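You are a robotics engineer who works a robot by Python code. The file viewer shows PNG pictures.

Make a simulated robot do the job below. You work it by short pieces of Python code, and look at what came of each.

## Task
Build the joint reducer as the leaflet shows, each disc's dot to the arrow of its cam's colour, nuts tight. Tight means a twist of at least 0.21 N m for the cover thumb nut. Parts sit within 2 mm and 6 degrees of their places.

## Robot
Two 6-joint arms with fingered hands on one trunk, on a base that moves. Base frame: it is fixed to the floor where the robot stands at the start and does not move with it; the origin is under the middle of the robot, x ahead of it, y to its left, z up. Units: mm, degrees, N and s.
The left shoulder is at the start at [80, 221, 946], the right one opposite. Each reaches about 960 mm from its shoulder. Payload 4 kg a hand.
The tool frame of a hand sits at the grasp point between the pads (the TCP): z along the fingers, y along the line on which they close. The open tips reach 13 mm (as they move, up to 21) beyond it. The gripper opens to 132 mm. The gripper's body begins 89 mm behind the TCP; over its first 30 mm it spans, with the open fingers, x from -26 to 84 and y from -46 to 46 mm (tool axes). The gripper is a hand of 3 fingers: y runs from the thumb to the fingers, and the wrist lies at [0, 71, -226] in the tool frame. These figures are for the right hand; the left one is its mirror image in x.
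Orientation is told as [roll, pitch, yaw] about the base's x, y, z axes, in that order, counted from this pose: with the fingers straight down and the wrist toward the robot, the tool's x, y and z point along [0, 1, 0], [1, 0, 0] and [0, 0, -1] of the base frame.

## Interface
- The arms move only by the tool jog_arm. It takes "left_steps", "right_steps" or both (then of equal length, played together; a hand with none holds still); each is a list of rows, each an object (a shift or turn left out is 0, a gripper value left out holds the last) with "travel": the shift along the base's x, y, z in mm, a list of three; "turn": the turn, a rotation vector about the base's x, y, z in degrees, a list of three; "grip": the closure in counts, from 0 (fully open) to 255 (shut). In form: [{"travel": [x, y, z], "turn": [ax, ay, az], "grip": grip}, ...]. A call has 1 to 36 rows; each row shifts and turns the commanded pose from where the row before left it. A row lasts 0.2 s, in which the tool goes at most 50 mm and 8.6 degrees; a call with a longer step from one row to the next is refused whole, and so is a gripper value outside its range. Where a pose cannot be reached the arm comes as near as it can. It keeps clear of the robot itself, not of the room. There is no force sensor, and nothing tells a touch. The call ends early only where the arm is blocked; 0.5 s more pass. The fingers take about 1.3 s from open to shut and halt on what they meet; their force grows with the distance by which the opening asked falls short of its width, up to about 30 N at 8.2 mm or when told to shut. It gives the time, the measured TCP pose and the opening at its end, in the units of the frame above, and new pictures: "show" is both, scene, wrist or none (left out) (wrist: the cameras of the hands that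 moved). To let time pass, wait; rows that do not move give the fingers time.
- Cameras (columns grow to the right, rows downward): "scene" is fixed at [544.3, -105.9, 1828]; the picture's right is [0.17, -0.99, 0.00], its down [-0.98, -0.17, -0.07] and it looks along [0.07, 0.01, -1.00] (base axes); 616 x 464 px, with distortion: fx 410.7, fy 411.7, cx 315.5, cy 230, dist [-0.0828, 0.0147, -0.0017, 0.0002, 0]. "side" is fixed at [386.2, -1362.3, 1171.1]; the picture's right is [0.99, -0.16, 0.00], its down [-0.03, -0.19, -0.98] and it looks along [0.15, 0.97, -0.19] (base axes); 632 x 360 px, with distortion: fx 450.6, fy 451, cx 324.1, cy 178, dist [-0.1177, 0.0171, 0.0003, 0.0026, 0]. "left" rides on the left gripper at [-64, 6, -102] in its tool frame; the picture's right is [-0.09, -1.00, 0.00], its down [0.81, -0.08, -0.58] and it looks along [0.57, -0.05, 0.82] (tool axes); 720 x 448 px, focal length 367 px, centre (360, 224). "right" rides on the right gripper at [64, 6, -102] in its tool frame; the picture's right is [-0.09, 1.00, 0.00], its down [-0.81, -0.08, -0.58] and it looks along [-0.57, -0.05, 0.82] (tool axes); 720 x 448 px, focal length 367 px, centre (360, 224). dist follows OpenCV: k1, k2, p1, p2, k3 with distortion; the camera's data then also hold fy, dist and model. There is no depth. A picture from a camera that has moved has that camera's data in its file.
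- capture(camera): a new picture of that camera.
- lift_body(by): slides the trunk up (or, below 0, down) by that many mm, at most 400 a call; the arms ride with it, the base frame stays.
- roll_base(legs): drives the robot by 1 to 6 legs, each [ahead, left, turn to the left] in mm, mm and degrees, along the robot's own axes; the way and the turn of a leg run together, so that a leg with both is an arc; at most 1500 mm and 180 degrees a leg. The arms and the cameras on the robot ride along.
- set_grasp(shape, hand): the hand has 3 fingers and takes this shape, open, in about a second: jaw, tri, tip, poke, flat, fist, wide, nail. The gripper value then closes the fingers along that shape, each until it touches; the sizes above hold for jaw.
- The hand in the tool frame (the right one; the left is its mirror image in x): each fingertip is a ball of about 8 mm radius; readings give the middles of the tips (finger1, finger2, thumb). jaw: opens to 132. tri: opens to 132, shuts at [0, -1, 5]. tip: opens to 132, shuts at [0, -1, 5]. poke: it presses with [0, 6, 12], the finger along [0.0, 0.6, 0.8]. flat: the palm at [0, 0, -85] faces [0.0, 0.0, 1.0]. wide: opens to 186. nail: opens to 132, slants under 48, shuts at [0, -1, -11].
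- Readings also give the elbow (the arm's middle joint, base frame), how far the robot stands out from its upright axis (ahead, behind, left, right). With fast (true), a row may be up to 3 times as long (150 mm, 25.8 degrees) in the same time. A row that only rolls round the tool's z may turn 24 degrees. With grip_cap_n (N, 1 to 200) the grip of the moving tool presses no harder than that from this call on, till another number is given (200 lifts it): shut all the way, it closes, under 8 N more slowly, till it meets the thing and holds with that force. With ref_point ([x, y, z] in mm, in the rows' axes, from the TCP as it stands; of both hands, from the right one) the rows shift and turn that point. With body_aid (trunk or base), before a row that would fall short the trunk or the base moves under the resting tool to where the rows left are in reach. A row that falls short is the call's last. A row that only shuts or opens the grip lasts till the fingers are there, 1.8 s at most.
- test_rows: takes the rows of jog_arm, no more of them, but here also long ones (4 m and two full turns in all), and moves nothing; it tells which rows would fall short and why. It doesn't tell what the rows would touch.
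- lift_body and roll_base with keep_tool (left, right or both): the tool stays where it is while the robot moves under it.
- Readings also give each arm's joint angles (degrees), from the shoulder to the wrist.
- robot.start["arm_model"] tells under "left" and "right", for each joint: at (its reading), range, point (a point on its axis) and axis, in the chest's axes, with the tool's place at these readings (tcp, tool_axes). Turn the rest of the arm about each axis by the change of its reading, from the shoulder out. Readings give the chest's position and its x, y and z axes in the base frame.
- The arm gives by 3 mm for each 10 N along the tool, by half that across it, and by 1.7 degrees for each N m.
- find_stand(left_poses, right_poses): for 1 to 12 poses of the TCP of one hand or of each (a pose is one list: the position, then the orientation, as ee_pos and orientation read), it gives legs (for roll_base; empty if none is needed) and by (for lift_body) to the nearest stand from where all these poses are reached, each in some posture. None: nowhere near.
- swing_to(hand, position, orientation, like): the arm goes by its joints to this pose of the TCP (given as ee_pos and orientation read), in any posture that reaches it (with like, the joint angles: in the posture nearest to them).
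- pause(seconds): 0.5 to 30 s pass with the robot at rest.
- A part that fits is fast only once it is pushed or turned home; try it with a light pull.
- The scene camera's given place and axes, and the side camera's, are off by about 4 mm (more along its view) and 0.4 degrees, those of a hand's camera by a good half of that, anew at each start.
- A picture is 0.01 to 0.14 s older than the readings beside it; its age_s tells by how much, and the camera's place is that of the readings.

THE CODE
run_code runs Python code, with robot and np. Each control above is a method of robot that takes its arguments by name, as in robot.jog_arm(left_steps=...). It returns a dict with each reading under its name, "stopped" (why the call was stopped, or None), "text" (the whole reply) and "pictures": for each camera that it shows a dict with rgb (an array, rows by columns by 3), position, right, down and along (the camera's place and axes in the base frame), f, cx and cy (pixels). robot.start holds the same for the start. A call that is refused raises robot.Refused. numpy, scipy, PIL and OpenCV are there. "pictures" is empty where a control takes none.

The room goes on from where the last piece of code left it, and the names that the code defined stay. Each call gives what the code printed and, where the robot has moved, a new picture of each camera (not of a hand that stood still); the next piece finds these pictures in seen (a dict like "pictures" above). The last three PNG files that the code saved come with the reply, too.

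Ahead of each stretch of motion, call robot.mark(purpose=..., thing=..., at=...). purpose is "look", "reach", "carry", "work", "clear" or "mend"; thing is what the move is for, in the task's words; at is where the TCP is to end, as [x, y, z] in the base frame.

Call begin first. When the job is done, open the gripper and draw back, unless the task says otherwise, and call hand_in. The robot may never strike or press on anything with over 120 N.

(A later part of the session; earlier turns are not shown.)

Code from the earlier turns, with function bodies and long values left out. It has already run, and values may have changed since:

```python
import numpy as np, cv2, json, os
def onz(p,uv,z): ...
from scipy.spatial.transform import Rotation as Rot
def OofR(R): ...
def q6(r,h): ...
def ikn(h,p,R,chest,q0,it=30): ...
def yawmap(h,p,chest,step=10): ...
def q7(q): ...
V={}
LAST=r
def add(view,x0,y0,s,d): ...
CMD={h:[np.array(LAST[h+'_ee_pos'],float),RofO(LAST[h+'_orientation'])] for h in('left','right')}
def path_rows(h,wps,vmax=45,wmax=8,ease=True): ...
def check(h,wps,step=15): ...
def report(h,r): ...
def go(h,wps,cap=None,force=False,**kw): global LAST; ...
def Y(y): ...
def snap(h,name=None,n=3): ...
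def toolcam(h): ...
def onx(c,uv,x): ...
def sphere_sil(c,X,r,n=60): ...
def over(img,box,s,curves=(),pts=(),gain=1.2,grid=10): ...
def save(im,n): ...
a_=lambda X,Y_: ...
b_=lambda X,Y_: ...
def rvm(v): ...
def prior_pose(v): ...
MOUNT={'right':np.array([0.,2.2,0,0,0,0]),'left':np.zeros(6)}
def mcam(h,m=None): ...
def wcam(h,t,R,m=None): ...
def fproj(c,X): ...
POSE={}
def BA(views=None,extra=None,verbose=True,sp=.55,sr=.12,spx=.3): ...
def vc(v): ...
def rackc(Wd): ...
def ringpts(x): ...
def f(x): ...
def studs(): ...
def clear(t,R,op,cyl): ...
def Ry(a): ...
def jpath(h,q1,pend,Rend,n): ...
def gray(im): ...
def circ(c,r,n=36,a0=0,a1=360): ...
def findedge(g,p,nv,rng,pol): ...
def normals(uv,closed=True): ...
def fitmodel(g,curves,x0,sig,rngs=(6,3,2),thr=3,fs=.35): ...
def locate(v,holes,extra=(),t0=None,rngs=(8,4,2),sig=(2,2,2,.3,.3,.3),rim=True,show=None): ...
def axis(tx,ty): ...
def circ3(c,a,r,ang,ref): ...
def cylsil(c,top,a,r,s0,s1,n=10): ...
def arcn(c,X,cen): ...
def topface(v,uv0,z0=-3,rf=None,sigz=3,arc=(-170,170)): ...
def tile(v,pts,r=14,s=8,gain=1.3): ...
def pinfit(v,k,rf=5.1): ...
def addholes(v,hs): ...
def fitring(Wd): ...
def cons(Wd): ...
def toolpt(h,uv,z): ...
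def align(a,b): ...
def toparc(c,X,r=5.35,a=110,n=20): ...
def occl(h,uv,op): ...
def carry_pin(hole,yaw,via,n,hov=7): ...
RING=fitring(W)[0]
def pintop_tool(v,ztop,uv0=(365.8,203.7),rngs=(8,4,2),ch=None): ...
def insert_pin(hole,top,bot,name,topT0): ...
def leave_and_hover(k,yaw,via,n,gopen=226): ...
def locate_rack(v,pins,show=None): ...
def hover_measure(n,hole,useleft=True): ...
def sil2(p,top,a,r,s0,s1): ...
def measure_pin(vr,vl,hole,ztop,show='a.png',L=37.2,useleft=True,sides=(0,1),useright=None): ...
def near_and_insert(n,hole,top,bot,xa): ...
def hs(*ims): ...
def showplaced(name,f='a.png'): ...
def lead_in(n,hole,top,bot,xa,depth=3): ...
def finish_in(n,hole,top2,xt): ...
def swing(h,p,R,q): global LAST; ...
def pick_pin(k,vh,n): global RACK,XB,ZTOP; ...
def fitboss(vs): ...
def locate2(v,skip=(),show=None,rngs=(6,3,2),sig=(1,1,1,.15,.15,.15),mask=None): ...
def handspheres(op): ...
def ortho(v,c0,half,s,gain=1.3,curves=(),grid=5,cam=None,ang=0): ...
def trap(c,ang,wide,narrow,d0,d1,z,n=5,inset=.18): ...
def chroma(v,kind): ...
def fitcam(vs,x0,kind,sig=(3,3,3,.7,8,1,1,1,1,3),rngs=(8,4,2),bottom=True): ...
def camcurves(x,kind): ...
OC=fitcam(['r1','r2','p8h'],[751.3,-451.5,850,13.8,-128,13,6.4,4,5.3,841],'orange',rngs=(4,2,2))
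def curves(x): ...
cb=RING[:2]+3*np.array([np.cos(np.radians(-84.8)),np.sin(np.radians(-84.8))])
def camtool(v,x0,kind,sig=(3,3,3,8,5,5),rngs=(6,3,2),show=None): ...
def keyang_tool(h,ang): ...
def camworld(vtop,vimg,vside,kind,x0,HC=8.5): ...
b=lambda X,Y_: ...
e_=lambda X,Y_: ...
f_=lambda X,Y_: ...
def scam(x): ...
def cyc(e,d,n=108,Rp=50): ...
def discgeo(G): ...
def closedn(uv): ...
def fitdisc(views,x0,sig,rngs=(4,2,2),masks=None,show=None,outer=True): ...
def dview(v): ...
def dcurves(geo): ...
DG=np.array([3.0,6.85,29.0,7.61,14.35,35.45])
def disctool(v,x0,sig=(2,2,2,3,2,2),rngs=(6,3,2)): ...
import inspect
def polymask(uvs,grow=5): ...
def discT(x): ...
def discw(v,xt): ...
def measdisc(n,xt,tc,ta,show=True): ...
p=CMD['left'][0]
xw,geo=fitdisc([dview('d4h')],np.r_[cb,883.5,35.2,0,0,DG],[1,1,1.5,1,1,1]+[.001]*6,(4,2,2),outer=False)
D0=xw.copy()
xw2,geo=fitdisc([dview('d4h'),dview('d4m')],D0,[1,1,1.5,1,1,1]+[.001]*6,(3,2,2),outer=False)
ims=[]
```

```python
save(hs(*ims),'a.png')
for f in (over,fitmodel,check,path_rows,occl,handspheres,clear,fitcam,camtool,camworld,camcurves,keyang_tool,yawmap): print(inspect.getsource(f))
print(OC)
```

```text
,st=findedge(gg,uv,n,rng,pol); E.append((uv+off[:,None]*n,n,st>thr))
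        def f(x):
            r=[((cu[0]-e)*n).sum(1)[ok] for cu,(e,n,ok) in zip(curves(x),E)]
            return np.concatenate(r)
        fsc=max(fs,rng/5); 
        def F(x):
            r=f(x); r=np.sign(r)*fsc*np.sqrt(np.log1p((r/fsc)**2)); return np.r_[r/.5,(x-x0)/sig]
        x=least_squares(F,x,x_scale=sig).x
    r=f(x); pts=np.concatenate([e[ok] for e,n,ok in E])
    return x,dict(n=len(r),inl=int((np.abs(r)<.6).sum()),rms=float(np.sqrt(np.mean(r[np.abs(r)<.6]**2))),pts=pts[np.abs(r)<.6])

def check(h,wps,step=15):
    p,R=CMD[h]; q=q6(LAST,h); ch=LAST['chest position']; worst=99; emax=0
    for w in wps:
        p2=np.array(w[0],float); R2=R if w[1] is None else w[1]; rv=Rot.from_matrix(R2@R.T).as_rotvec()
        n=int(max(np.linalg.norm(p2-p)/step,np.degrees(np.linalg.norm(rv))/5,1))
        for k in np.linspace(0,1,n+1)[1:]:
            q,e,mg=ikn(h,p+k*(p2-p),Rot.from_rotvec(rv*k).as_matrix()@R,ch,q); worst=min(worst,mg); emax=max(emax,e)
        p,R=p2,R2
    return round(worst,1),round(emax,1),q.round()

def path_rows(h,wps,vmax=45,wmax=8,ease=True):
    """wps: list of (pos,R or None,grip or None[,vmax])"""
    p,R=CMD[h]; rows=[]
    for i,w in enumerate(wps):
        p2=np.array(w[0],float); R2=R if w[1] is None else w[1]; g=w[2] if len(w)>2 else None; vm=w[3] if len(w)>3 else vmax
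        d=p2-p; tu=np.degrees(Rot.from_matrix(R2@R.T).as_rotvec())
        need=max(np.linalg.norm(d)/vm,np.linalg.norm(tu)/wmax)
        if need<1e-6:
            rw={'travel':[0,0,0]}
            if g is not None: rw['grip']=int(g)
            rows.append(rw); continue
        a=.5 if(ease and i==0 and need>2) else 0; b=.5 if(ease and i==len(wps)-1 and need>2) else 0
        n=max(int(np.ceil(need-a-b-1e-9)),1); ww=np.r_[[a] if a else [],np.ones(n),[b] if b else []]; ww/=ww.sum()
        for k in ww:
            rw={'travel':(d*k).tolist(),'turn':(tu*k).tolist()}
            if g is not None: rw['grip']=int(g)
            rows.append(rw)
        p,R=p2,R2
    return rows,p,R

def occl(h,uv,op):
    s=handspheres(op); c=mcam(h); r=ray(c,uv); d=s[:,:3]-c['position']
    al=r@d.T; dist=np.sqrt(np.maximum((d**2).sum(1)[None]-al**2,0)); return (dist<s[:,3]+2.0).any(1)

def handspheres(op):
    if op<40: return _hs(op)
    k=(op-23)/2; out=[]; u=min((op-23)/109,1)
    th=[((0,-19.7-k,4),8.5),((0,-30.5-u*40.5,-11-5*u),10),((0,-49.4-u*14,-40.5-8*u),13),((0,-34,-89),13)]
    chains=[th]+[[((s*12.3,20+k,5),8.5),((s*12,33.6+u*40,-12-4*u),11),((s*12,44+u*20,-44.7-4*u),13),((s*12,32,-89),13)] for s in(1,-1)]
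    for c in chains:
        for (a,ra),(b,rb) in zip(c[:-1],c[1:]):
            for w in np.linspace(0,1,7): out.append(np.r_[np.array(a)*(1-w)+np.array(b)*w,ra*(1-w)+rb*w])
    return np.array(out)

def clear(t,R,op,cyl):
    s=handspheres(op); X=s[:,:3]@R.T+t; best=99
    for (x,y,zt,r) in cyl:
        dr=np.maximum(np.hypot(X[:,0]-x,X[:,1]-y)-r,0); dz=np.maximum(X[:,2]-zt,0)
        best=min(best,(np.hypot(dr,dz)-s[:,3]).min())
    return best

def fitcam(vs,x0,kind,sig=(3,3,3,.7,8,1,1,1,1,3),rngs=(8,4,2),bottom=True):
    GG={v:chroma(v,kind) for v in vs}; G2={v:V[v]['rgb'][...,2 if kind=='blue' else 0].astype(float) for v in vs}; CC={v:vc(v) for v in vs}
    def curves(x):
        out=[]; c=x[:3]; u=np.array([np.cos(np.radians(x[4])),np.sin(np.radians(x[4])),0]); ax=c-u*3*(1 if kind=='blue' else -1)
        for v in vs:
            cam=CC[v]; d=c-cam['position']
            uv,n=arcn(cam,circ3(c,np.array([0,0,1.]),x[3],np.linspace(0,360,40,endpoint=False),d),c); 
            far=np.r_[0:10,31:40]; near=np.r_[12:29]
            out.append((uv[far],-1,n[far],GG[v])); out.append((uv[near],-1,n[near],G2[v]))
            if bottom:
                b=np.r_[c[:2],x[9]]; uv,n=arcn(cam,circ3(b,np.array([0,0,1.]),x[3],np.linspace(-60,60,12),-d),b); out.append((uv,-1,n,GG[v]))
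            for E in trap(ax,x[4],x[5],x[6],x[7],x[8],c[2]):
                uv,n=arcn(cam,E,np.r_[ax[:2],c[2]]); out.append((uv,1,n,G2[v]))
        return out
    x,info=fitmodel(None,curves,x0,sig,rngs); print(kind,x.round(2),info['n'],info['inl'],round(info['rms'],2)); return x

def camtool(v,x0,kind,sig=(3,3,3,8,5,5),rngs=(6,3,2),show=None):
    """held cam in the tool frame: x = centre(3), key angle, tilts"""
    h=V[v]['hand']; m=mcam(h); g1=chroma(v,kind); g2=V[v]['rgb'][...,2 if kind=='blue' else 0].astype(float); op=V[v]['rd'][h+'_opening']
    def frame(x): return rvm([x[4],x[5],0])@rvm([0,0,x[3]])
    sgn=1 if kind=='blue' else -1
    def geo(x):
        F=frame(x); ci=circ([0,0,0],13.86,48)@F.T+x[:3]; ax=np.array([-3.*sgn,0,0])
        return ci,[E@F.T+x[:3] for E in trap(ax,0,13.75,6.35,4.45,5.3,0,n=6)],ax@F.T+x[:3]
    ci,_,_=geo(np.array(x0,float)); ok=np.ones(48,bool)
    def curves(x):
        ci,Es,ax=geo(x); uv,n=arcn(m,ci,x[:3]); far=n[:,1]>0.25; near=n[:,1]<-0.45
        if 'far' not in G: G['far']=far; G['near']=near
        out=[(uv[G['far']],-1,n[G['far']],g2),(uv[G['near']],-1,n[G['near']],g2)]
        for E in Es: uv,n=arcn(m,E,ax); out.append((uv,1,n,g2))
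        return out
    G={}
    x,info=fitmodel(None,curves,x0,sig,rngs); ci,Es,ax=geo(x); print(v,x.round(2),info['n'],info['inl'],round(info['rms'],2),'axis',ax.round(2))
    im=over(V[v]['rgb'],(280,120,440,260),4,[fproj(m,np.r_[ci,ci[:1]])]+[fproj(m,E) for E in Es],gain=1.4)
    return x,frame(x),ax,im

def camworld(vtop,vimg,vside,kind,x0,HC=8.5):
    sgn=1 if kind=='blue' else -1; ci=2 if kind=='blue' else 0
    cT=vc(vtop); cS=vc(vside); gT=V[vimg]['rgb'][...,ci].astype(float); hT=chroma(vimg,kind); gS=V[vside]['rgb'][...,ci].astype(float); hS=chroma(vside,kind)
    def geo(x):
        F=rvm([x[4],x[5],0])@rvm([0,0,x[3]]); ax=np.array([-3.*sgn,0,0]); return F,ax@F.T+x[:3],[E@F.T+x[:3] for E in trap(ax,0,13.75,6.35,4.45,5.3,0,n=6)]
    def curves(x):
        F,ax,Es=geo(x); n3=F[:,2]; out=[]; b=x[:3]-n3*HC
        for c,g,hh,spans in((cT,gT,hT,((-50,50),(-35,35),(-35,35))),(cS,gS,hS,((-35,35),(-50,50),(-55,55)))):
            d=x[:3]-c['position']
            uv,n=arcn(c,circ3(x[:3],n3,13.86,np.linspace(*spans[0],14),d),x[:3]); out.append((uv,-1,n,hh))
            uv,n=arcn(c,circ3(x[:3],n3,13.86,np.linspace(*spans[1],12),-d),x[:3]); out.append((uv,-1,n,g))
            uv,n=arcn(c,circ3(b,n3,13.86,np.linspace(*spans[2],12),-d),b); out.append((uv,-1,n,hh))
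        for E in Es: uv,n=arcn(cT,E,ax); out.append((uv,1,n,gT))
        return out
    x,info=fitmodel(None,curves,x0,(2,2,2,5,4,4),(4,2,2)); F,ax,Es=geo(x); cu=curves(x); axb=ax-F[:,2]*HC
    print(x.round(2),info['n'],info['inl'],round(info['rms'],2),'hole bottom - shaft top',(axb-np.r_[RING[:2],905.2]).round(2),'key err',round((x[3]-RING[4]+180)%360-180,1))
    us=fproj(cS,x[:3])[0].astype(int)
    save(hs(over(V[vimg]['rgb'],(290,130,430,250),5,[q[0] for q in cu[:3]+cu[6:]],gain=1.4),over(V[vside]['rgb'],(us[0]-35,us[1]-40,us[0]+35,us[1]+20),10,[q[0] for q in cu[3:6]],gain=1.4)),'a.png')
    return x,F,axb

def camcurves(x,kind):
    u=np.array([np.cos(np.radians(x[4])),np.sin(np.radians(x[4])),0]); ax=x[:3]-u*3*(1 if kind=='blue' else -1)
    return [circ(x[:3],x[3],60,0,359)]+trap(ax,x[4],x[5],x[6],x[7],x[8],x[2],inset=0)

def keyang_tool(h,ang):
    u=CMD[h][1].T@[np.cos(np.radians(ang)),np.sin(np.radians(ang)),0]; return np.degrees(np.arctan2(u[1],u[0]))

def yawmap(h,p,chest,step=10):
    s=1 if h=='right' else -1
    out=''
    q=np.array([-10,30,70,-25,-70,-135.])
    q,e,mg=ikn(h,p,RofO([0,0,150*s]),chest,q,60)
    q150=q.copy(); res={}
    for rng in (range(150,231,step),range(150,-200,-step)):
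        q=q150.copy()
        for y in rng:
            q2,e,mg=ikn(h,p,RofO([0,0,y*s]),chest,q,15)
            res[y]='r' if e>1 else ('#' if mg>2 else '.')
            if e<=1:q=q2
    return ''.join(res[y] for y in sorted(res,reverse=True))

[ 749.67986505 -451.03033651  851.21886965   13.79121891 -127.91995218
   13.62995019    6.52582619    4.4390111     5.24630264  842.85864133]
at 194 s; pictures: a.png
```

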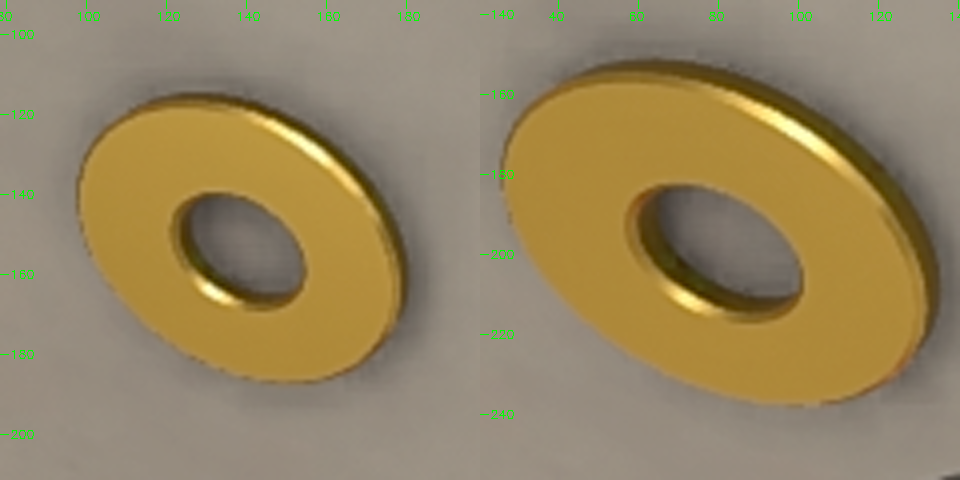

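```python
def yel(v):
    a=V[v]['rgb'].astype(float); return 255*(a[...,0]-a[...,2])/(a.sum(2)+30)
def fitwash(vs,x0,sig=(3,3,1.,1,1,1),rngs=(6,3,2),cams=None):
    # x: cx,cy,ztop,ro,ri,th
    GG={v:yel(v) for v in vs}; CC=cams or {v:vc(v) for v in vs}; Z=np.array([0,0,1.])
    def curves(x):
        out=[]; c=x[:3]; b=c-[0,0,x[5]]
        for v in vs:
            cam=CC[v]; d=c-cam['position']
            uv,n=arcn(cam,circ3(c,Z,x[3],np.linspace(-80,80,24),d),c); out.append((uv,-1,n,GG[v]))
            uv,n=arcn(cam,circ3(b,Z,x[3],np.linspace(-80,80,24),-d),b); out.append((uv,-1,n,GG[v]))
            uv,n=arcn(cam,circ3(c,Z,x[4],np.linspace(-65,65,12),-d),c); out.append((uv,1,n,GG[v]))
            uv,n=arcn(cam,circ3(b,Z,x[4],np.linspace(-65,65,12),d),b); out.append((uv,1,n,GG[v]))
        return out
    x,info=fitmodel(None,curves,np.array(x0,float),sig,rngs); print('washer',x.round(2),info['n'],info['inl'],round(info['rms'],2)); return x,curves(x)
WA,cu=fitwash(['r3','r4'],[674.3,-524.1,844,20,7.8,2.5])
save(hs(over(V['r3']['rgb'],(79,92,199,212),4,[q[0] for q in cu[:4]]),over(V['r4']['rgb'],(21,138,141,258),4,[q[0] for q in cu[4:]])),'a.png')
print(q6(LAST,'right'))
for p in ([674,-524,900],[674,-524,857],[750,-451,857],[682,-72,915]):
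    q=q6(LAST,'right'); res=''
    for rng in (range(200,341,10),range(200,139,-10)):
        q=q6(LAST,'right'); q,e,mg=ikn('right',np.array(p,float),Y(200),LAST['chest position'],q,60); s=[]
        for y in rng:
            q2,e,mg=ikn('right',np.array(p,float),Y(y),LAST['chest position'],q,20)
            if e<1: q=q2
            s.append(f'{y}:{mg:.0f}' if e<1 else f'{y}:x')
        res+=' '.join(s)+' | '
    print(p,res)
```

```text
washer [ 675.8  -524.47  842.77   21.01    8.04    3.13] 144 137 0.24
[ 10.4  18.8  75.4  41.2 -72.1 150.2]
[674, -524, 900] 200:45 210:39 220:34 230:28 240:23 250:19 260:15 270:12 280:11 290:10 300:10 310:x 320:x 330:x 340:x | 200:45 190:49 180:38 170:25 160:12 150:-3 140:-17 | 
[674, -524, 857] 200:52 210:46 220:41 230:36 240:31 250:28 260:18 270:x 280:x 290:x 300:x 310:x 320:x 330:x 340:x | 200:52 190:54 180:42 170:29 160:14 150:-2 140:-19 | 
[750, -451, 857] 200:49 210:45 220:40 230:33 240:23 250:x 260:x 270:x 280:x 290:x 300:x 310:x 320:x 330:x 340:x | 200:49 190:44 180:30 170:15 160:-2 150:-20 140:-36 | 
[682, -72, 915] 200:-5 210:9 220:22 230:34 240:44 250:40 260:34 270:28 280:22 290:17 300:11 310:7 320:2 330:-2 340:-5 | 200:-5 190:-19 180:-33 170:-45 160:-56 150:-67 140:-76 |
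at 194 s; pictures: a.png
```

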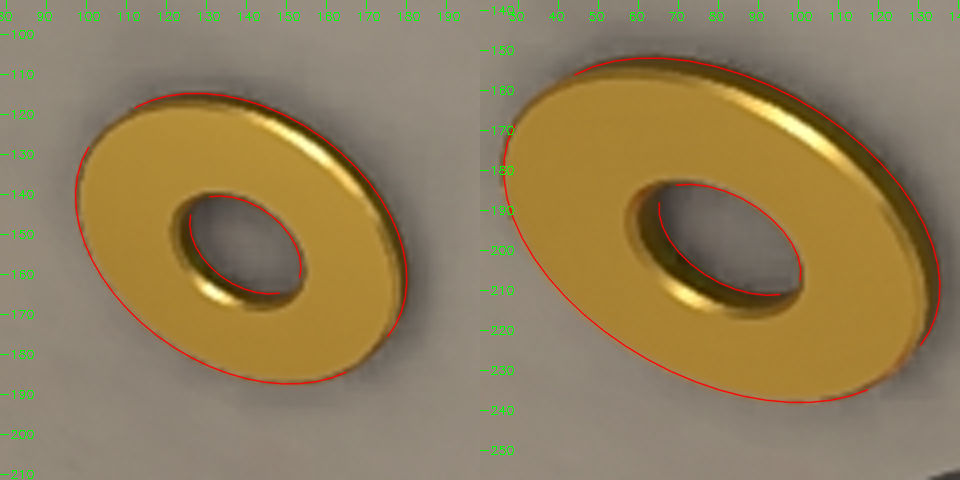

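```python
for k in V:
    if V[k]['hand']=='left' and 'cmd' in V[k]: print(k,np.round(V[k]['cmd'][0]).tolist(),np.round(OofR(V[k]['cmd'][1])).tolist(), V[k]['rd']['left_opening'])
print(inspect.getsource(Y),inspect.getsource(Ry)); print(MOUNT)
```

```text
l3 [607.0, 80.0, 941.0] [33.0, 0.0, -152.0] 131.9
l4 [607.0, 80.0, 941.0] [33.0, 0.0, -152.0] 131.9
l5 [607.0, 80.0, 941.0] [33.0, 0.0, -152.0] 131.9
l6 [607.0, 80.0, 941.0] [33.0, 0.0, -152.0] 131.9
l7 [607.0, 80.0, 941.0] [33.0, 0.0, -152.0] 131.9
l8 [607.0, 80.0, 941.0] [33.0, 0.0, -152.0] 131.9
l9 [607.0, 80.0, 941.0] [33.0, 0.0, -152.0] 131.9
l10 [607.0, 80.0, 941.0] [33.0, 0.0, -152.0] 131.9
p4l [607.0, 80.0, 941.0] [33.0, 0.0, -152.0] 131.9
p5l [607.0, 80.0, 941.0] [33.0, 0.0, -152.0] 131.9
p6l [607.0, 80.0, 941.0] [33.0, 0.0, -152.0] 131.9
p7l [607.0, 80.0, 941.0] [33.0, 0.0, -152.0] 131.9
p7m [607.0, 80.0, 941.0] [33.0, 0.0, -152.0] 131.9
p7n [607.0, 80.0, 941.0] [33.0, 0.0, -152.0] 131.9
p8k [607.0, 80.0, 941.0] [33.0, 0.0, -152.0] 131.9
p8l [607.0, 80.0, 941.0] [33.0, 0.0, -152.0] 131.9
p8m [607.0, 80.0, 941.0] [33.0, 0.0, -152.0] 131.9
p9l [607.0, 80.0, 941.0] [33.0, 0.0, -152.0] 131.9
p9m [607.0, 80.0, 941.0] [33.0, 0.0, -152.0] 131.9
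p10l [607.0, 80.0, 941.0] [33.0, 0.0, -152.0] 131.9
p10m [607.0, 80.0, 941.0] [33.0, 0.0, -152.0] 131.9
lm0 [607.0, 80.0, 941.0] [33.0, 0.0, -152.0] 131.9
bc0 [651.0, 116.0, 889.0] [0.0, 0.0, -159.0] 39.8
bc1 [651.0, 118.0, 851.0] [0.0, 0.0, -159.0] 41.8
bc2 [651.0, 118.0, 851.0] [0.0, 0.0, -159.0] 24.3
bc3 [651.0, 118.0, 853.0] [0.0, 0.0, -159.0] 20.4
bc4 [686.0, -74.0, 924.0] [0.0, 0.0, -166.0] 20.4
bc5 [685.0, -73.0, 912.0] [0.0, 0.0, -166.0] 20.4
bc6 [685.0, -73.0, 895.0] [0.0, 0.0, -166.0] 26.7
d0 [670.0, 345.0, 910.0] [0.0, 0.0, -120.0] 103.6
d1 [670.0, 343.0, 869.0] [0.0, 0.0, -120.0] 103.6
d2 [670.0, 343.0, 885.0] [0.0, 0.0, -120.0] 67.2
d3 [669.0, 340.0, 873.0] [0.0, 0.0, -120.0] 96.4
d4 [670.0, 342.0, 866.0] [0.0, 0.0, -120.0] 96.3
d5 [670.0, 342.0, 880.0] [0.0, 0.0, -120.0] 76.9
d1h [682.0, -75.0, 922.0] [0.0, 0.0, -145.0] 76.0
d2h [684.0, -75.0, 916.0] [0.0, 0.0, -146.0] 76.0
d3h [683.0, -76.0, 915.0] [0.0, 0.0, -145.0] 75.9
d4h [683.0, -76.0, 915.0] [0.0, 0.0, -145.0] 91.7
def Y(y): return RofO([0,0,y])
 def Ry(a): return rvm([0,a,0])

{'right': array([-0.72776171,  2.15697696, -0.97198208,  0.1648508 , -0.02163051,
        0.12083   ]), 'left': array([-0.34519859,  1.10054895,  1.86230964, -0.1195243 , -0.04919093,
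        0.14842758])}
at 194 s; pictures: none, as the robot has not moved
```

```python
def go2(wl,wr,cap=None,dl=0,dr=0,force=False):
    global LAST
    out={}; new={}
    for h,w,dly in(('left',wl,dl),('right',wr,dr)):
        c=check(h,w)
        if (c[0]<1 or c[1]>1) and not force: raise RuntimeError(f'{h} path limit {c}')
        rows,p,R=path_rows(h,w); out[h]=[{'travel':[0,0,0]}]*dly+rows; new[h]=[p,R]
    n=max(map(len,out.values())); assert n<=36,n
    a={h+'_steps':out[h]+[{'travel':[0,0,0]}]*(n-len(out[h])) for h in out}
    if cap is not None: a['grip_cap_n']=cap
    r=robot.jog_arm(**a); LAST=r
    for h in new: CMD[h]=new[h]; report(h,r)
    if r['stopped']: print(r['text'])
    return r
tml,Rml=V['lm0']['cmd']; print(tml,OofR(Rml))
pl=CMD['left'][0]
wl=[(pl+[0,0,45],None,None,30),(pl+[-15,35,62],rvm(np.degrees(Rot.from_matrix(Rml@CMD['left'][1].T).as_rotvec())*.25)@CMD['left'][1],30),(tml,Rml,0)]
pr=CMD['right'][0]
Rw=Y(228)
wr=[(np.array([725,-290,955.]),rvm(np.degrees(Rot.from_matrix(Rw@CMD['right'][1].T).as_rotvec())*.35)@CMD['right'][1],158),(np.array([682,-500,915.]),Rw,158),(np.array([676.5,-524,885.]),Rw,158,25)]
print(check('left',wl),check('right',wr))
robot.mark(purpose='reach',thing='spacer washer',at=[676.5,-524,885.])
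r=robot.set_grasp(shape='nail',hand='right'); print(r['right_fingertips'],r['right_opening'])
r=go2(wl,wr)
snap('right','w0'); save(V['w0']['rgb'],'a.png'); print(V['w0']['rd']['right_fingertips'],V['w0']['rd']['right_opening'])
```

```text
[607.06040784  80.15216766 940.77401054] [  33.    0. -152.]
(np.float64(29.5), np.float64(0.0), array([ -13.,  -16.,  111.,   -9.,  -45., -123.])) (np.float64(24.7), np.float64(0.0), array([ 41.,  28.,  54.,  40., -83.,  86.]))
[[12.5, 74.0, 4.8], [-11.3, 73.9, 4.7], [0.0, -74.7, 4.2]] 131.6
left t 197.2 stopped None pos [605.4, 79.8, 944.4] ori [32.7, 0.2, -151.9] d [-1.7 -0.4  3.6] [ 0.36 -0.04  0.1 ] open 131.9 tips [[-12.7, 75.1, 4.7], [12.0, 73.9, 4.4], [0.2, -75.1, 4.2]]
right t 197.2 stopped None pos [676.7, -521.5, 883.0] ori [0.0, 0.1, -132.1] d [ 0.2  2.5 -2. ] [ 0.07 -0.07 -0.1 ] open 51.6 tips [[11.9, 32.2, -7.2], [-12.6, 33.0, -8.3], [-0.6, -33.3, -9.5]]
[[11.9, 32.2, -7.2], [-12.6, 33.0, -8.3], [-0.6, -33.3, -9.5]] 51.6
at 197 s; pictures: scene, right, left, side, a.png
```

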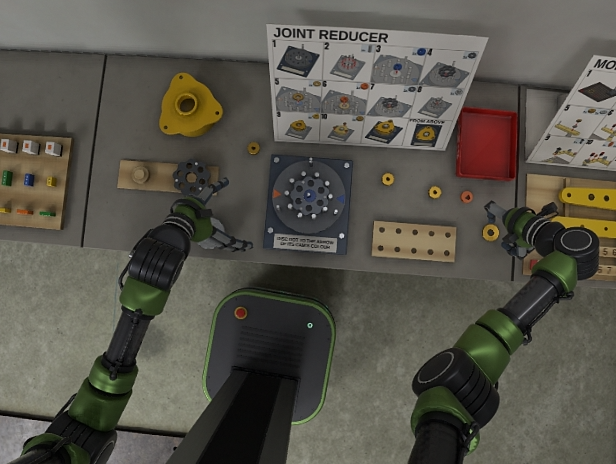

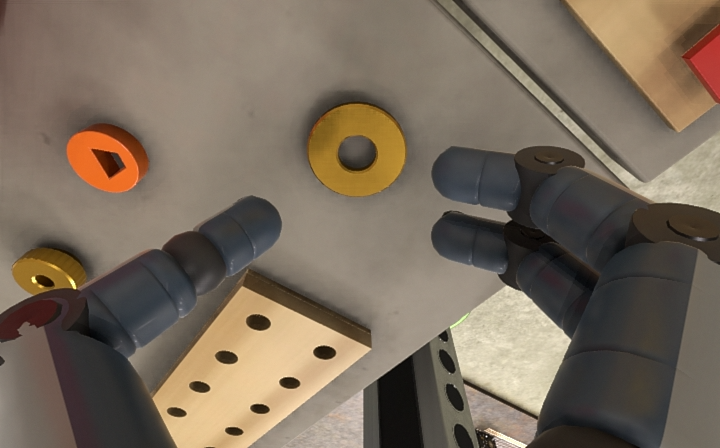

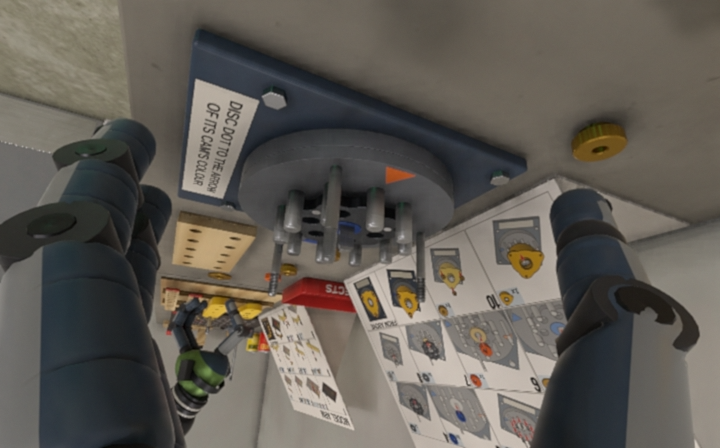

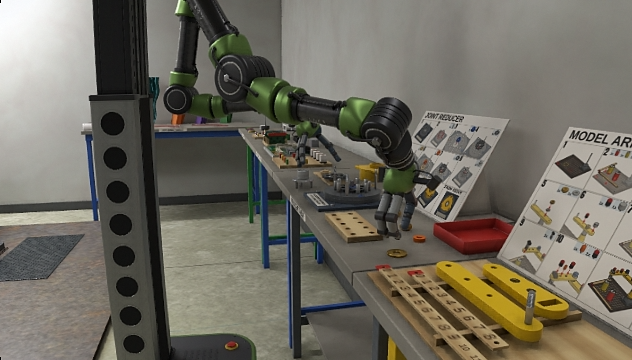

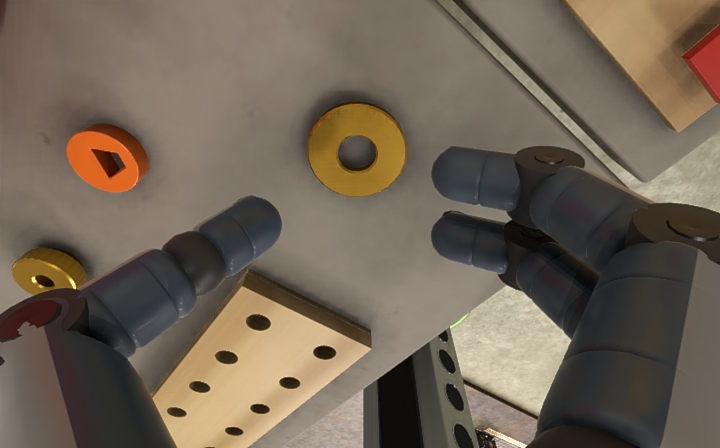

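```python
POSE['w0']=prior_pose(V['w0']); print(POSE['w0'][0],OofR(POSE['w0'][1]))
c=vc('w0'); p0=onz(c,np.array([[357.,150]]),844.1); print(p0)
W1,cu=fitwash(['w0'],[p0[0][0],p0[0][1],844.1,20.8,8,3.1],sig=(3,3,.01,1,1,1))
W2,cu=fitwash(['w0'],np.r_[W1[:3],21.0,8.04,3.1],sig=(3,3,3,.01,.01,.5))
x=fitcam(['w0'],OC,'orange',sig=(3,3,3,.01,8,.01,.01,.01,.01,3)); OC2=x.copy()
save(over(V['w0']['rgb'],(280,80,440,220),5,cu and [q[0] for q in cu]),'a.png')
```

```text
[ 676.41113378 -523.38013198  883.68622715] [ 1.46722307e-02  1.22122644e-01 -1.32078665e+02]
[[ 676.90252658 -523.7403818   844.1       ]]
washer [ 675.99 -522.37  844.1    20.97    7.94    2.47] 72 69 0.13
washer [ 675.85 -522.2   843.73   21.      8.04    2.79] 72 70 0.15
orange [ 751.63 -450.49  849.49   13.79 -128.62   13.63    6.53    4.44    5.25
  841.09] 68 68 0.11
at 197 s; pictures: a.png
```

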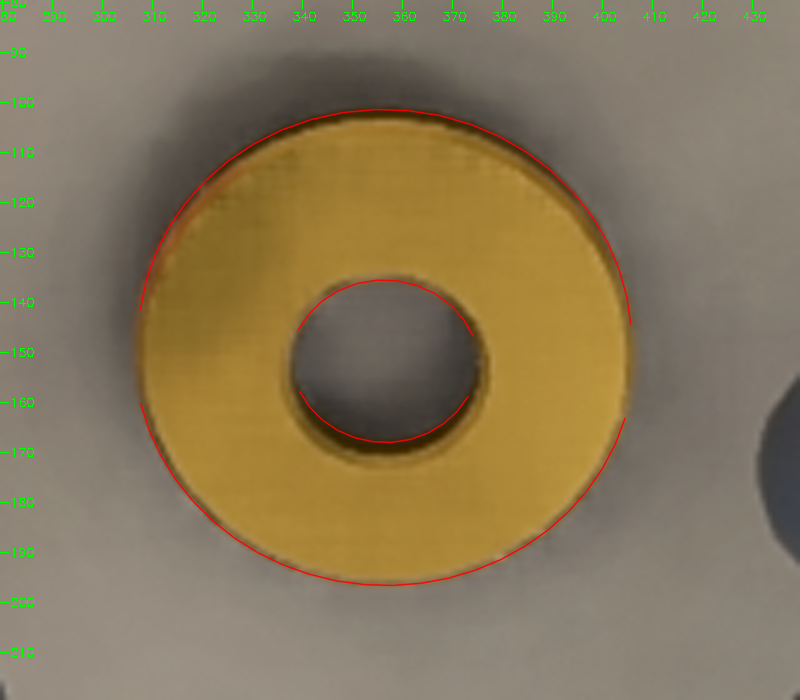

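```python
robot.mark(purpose='reach',thing='spacer washer',at=[675.0,-524,848.])
r=go('right',[(np.array([675.0,-524,848.]),Rw,168,12)])
snap('right','w1'); print(V['w1']['rd']['right_fingertips'],V['w1']['rd']['right_opening'])
POSE['w1']=prior_pose(V['w1']); print(POSE['w1'][0],OofR(POSE['w1'][1]))
save(over(V['w1']['rgb'],(220,100,500,300),4,gain=1.4,grid=20),'a.png')
```

```text
right t 198.7 stopped None pos [674.2, -524.7, 848.8] ori [0.0, 0.1, -132.1] d [-0.8 -0.7  0.8] [ 0.07 -0.07 -0.1 ] open 44.0 tips [[11.8, 32.0, -11.3], [-12.2, 30.0, -9.7], [-0.4, -31.3, -10.8]]
[[11.8, 32.0, -11.3], [-12.2, 30.0, -9.7], [-0.4, -31.3, -10.8]] 44.0
[ 674.20882939 -524.85389495  848.2492847 ] [-7.00809081e-03  1.41894493e-01 -1.32079270e+02]
at 199 s; pictures: scene, right, side, a.png
```

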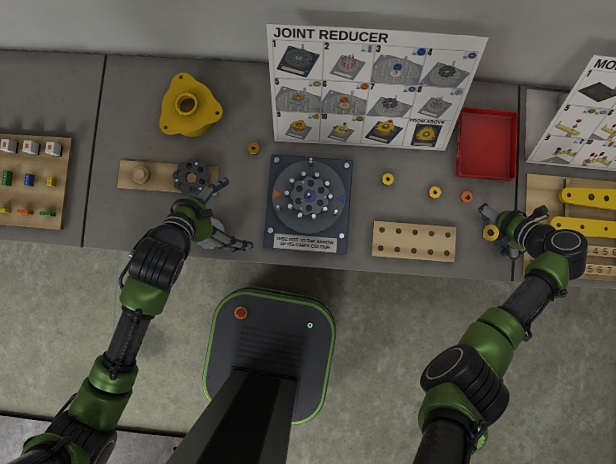

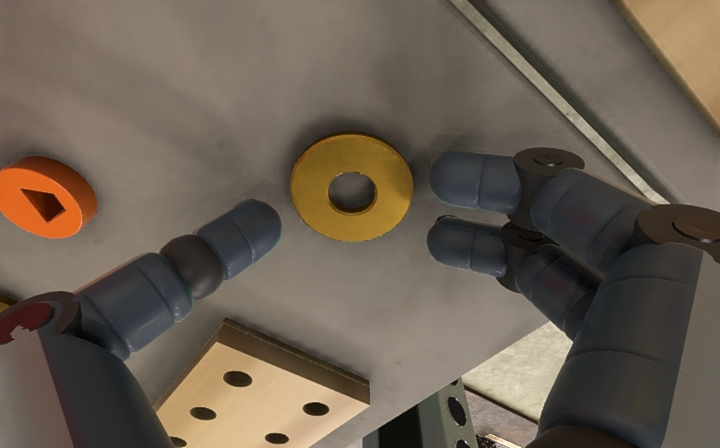

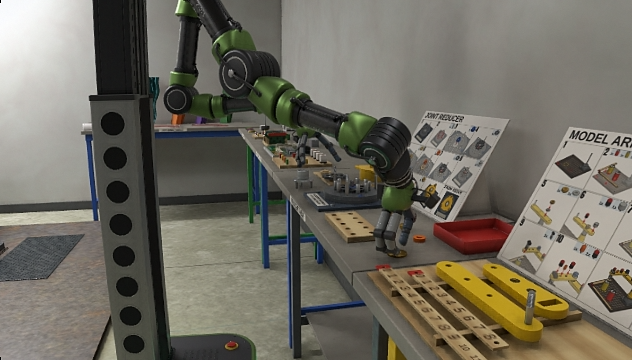

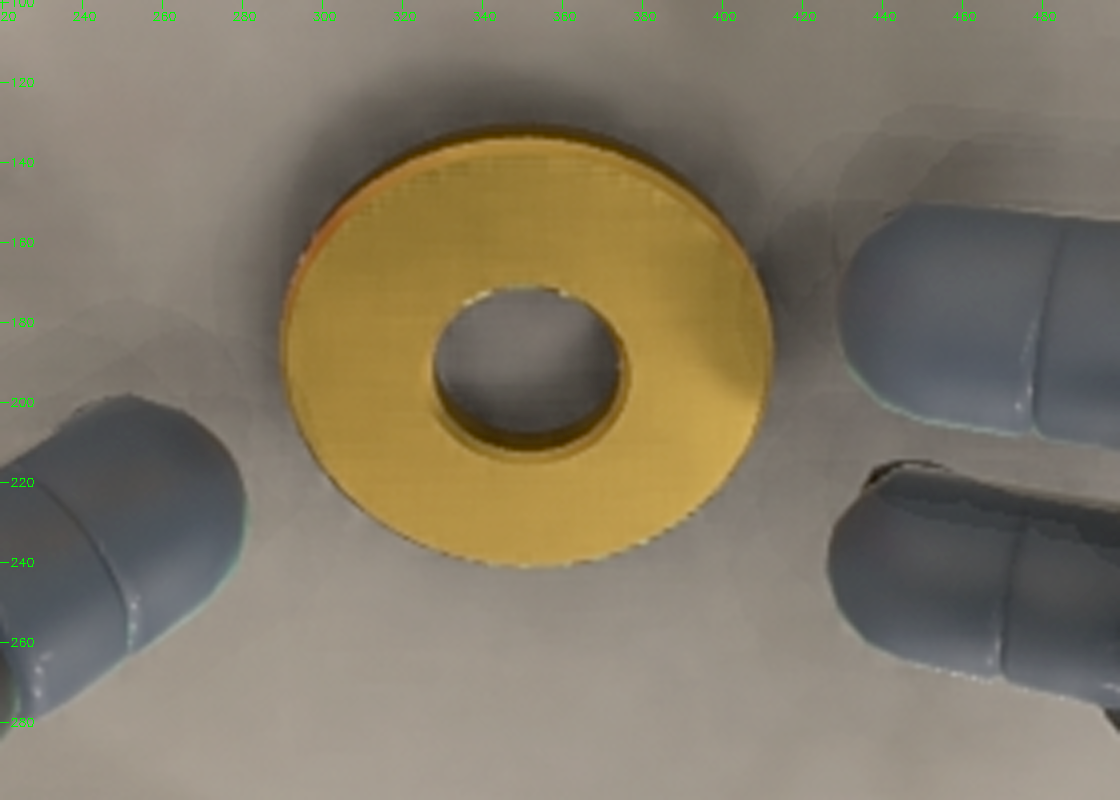

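```python
def washtool(v,x0=None,free=False):
    h=V[v]['hand']; R=Y(228); cam=wcam(h,np.zeros(3),R)
    if x0 is None:
        m=(yel(v)>60).astype(np.uint8); m[:, :250]=0; m[:,470:]=0; m[:90]=0; m[300:]=0
        ys,xs=np.nonzero(m); p=onz(cam,np.array([[xs.mean(),ys.mean()]]),-3.)[0]
    else: p=R@x0
    x,cu=fitwash([v],np.r_[p,21.0,8.04,2.9],sig=(3,3,3,.01,.01,.2),cams={v:cam},rngs=(8,4,2))
    t=R.T@x[:3]; print('washer top centre in tool',t.round(2)); return t,cu
t,cu=washtool('w1')
x=fitcam(['w1'],OC2,'orange',sig=(3,3,3,.01,8,.01,.01,.01,.01,3))
```

```text
washer [ 1.16  1.27 -5.47 21.    8.04  2.87] 72 64 0.26
washer top centre in tool [ 0.01 -1.72  5.47]
orange [ 751.53 -451.73  848.45   13.79 -128.89   13.63    6.53    4.44    5.25
  839.85] 60 60 0.14
at 199 s; pictures: none, as the robot has not moved
```

```python
p=CMD['right'][0]+[0,0,-9.0]
r=go('right',[(p,Rw,None,4)])
snap('right','w2'); print(V['w2']['rd']['right_fingertips'],V['w2']['rd']['right_opening'])
t,cu=washtool('w2')
save(hs(over(V['w1']['rgb'],(200,120,520,300),3,gain=1.4,grid=20)),'a.png');save(hs(over(V['w2']['rgb'],(200,120,520,300),3,gain=1.4,grid=20)),'b.png')
```

```text
right t 199.7 stopped None pos [673.0, -522.8, 838.7] ori [0.0, 0.2, -132.1] d [-2.   1.2 -0.3] [ 0.15 -0.13 -0.1 ] open 44.0 tips [[11.8, 32.0, -11.3], [-12.2, 30.0, -9.7], [-0.4, -31.3, -10.8]]
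[[11.8, 32.0, -11.3], [-12.2, 30.0, -9.7], [-0.4, -31.3, -10.8]] 44.0
washer [ 1.46  1.16  4.2  21.    8.04  3.04] 72 66 0.28
washer top centre in tool [ 0.31 -1.84 -4.2 ]
at 200 s; pictures: scene, right, side, a.png, b.png
```

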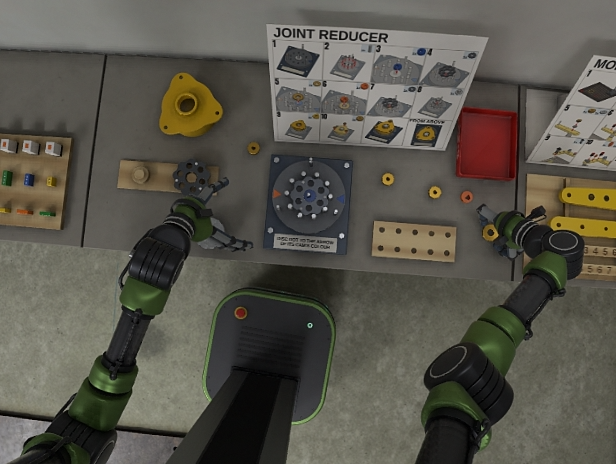

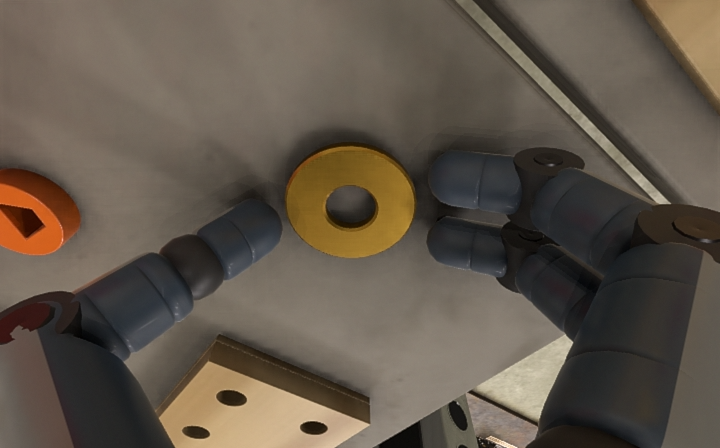

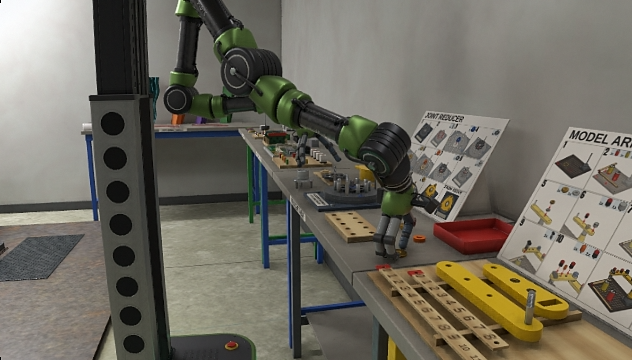

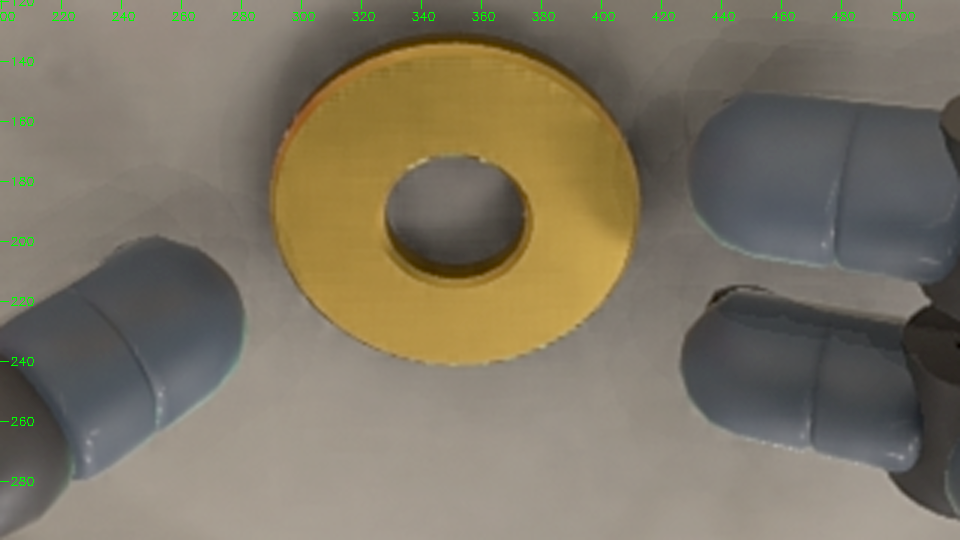

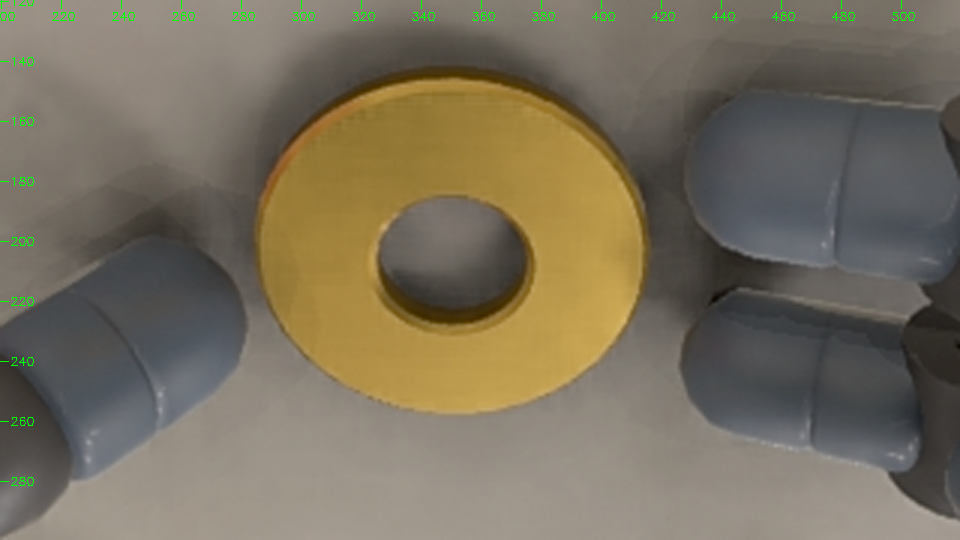

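```python
p=CMD['right'][0]+[0,0,-0.8]
r=go('right',[(p,Rw,None),(p,Rw,255)],cap=5)
snap('right','w3'); print(V['w3']['rd']['right_fingertips'],V['w3']['rd']['right_opening'])
save(hs(over(V['w3']['rgb'],(200,120,520,300),3,gain=1.4,grid=20)),'b.png')
t,cu=washtool('w3',t)
```

```text
right t 200.9 stopped None pos [675.6, -523.2, 837.7] ori [0.0, 0.2, -132.2] d [ 0.6  0.8 -0.5] [ 0.15 -0.13 -0.2 ] open 31.4 tips [[12.2, 24.0, -9.7], [-12.0, 24.1, -9.3], [-0.3, -24.9, -11.6]]
[[12.2, 24.0, -9.7], [-12.0, 24.1, -9.3], [-0.3, -24.9, -11.6]] 31.4
washer [ 0.72  1.    4.65 21.    8.04  3.  ] 65 47 0.29
washer top centre in tool [-0.13 -1.23 -4.65]
at 201 s; pictures: scene, right, side, b.png
```

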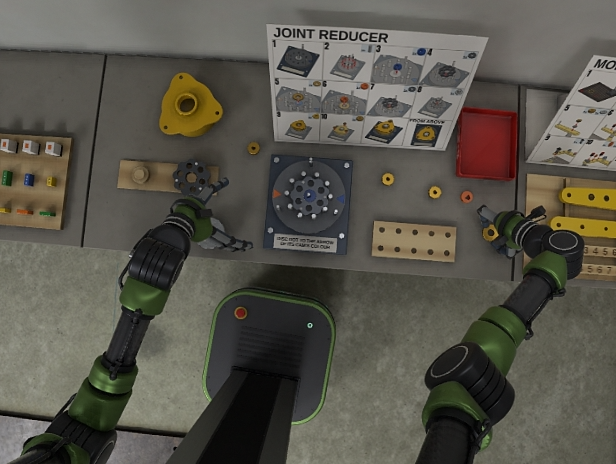

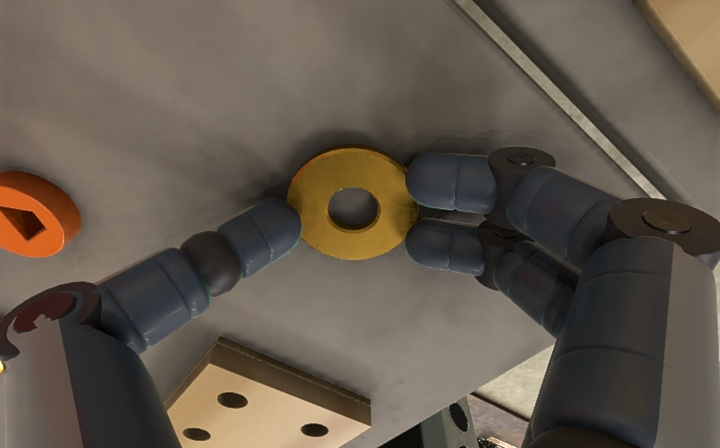

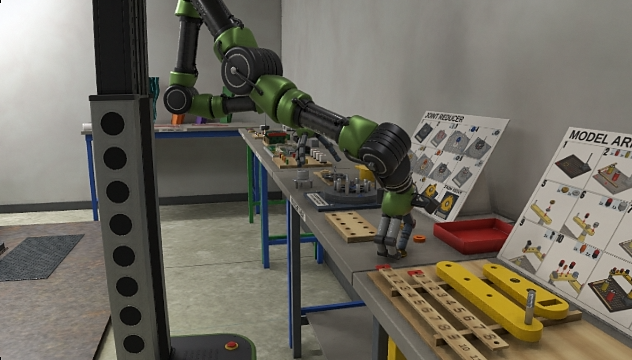

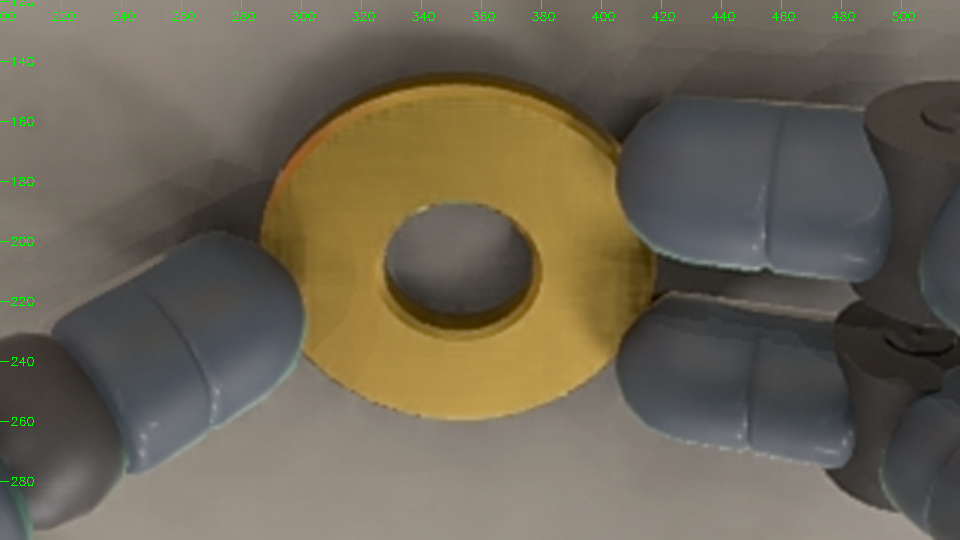

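```python
p=CMD['right'][0]+[0,0,24]
robot.mark(purpose='carry',thing='spacer washer',at=[float(a) for a in p])
r=go('right',[(p-[0,0,22],Rw,255,2),(p,Rw,255,8)],cap=5,ease=False)
snap('right','w4'); print(V['w4']['rd']['right_fingertips'],V['w4']['rd']['right_opening'])
save(hs(over(V['w4']['rgb'],(200,100,520,300),3,gain=1.4,grid=20)),'b.png')
t,cu=washtool('w4',t)
```

```text
right t 202.4 stopped None pos [673.8, -524.0, 861.0] ori [0.0, 0.1, -132.2] d [-1.2  0.  -1.2] [ 0.07 -0.07 -0.2 ] open 30.1 tips [[11.6, 22.4, -10.8], [-12.0, 23.3, -11.1], [-0.1, -23.1, -12.8]]
[[11.6, 22.4, -10.8], [-12.0, 23.3, -11.1], [-0.1, -23.1, -12.8]] 30.1
washer [ 1.29  1.9   3.35 21.    8.04  2.94] 63 45 0.29
washer top centre in tool [-0.31 -2.27 -3.35]
at 202 s; pictures: scene, right, side, b.png
```

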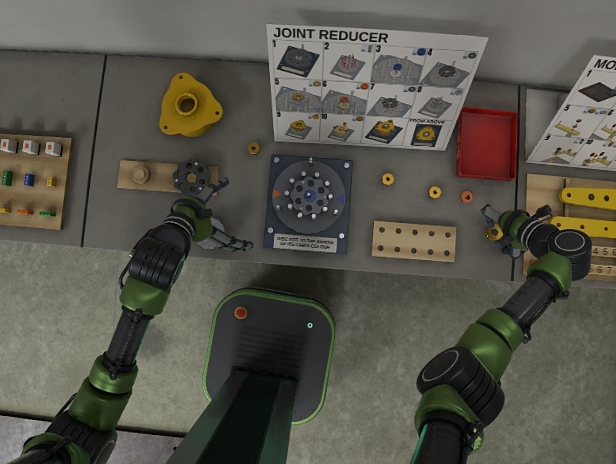

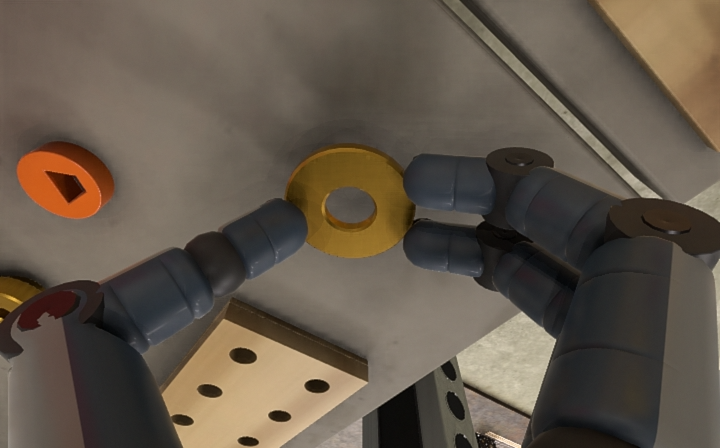

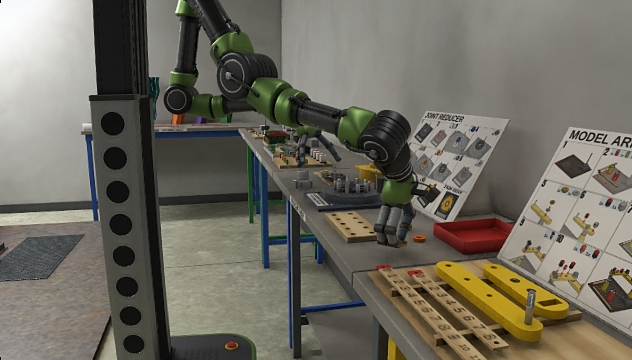

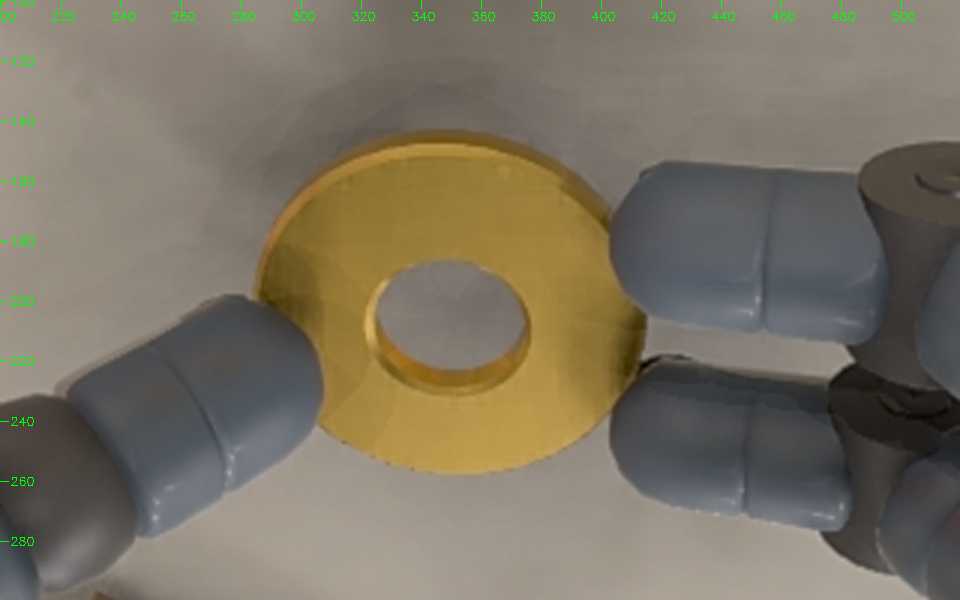

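```python
tw=t.copy(); Rw2=Y(219)
off=Rw2@tw; tg=np.r_[RING[:2]-off[:2],911.]-np.array([-1.3,-0.5,0.8]); print(tg)
p0=CMD['right'][0]
wps=[(p0+[0,12,25],None,None,14),(np.array([678,-440,925.]),Y(226),None,32),(np.array([684,-220,955.]),Y(221),None,42),(np.r_[tg[:2]+[0,-30],955],Rw2,None,35),(np.r_[tg[:2],940],Rw2,None,20),(tg,Rw2,None,11)]
print(check('right',wps))
robot.mark(purpose='carry',thing='spacer washer',at=[float(a) for a in tg])
r=go('right',wps,cap=5)
snap('right','w5'); snap('left','w5m')
t,cu=washtool('w5',tw)
save(V['w5']['rgb'],'a.png'); save(over(V['w5m']['rgb'],(260,160,440,300),5,gain=1.5,grid=20),'b.png')
```

```text
[681.97903519 -73.05651672 910.2       ]
(np.float64(18.9), np.float64(0.0), array([-15.,   6.,  89.,  18., -59., 151.]))
right t 207.0 stopped None pos [680.3, -71.8, 910.6] ori [-0.2, -0.1, -141.1] d [-1.7  1.3  0.4] [ 0.09  0.2  -0.1 ] open 29.9 tips [[11.9, 24.0, -11.4], [-12.0, 23.0, -10.3], [-0.1, -23.1, -12.8]]
washer [ 0.5   1.77  1.91 21.    8.04  3.19] 63 32 0.31
washer top centre in tool [-0.81 -1.65 -1.91]
at 207 s; pictures: scene, right, side, a.png, b.png
```

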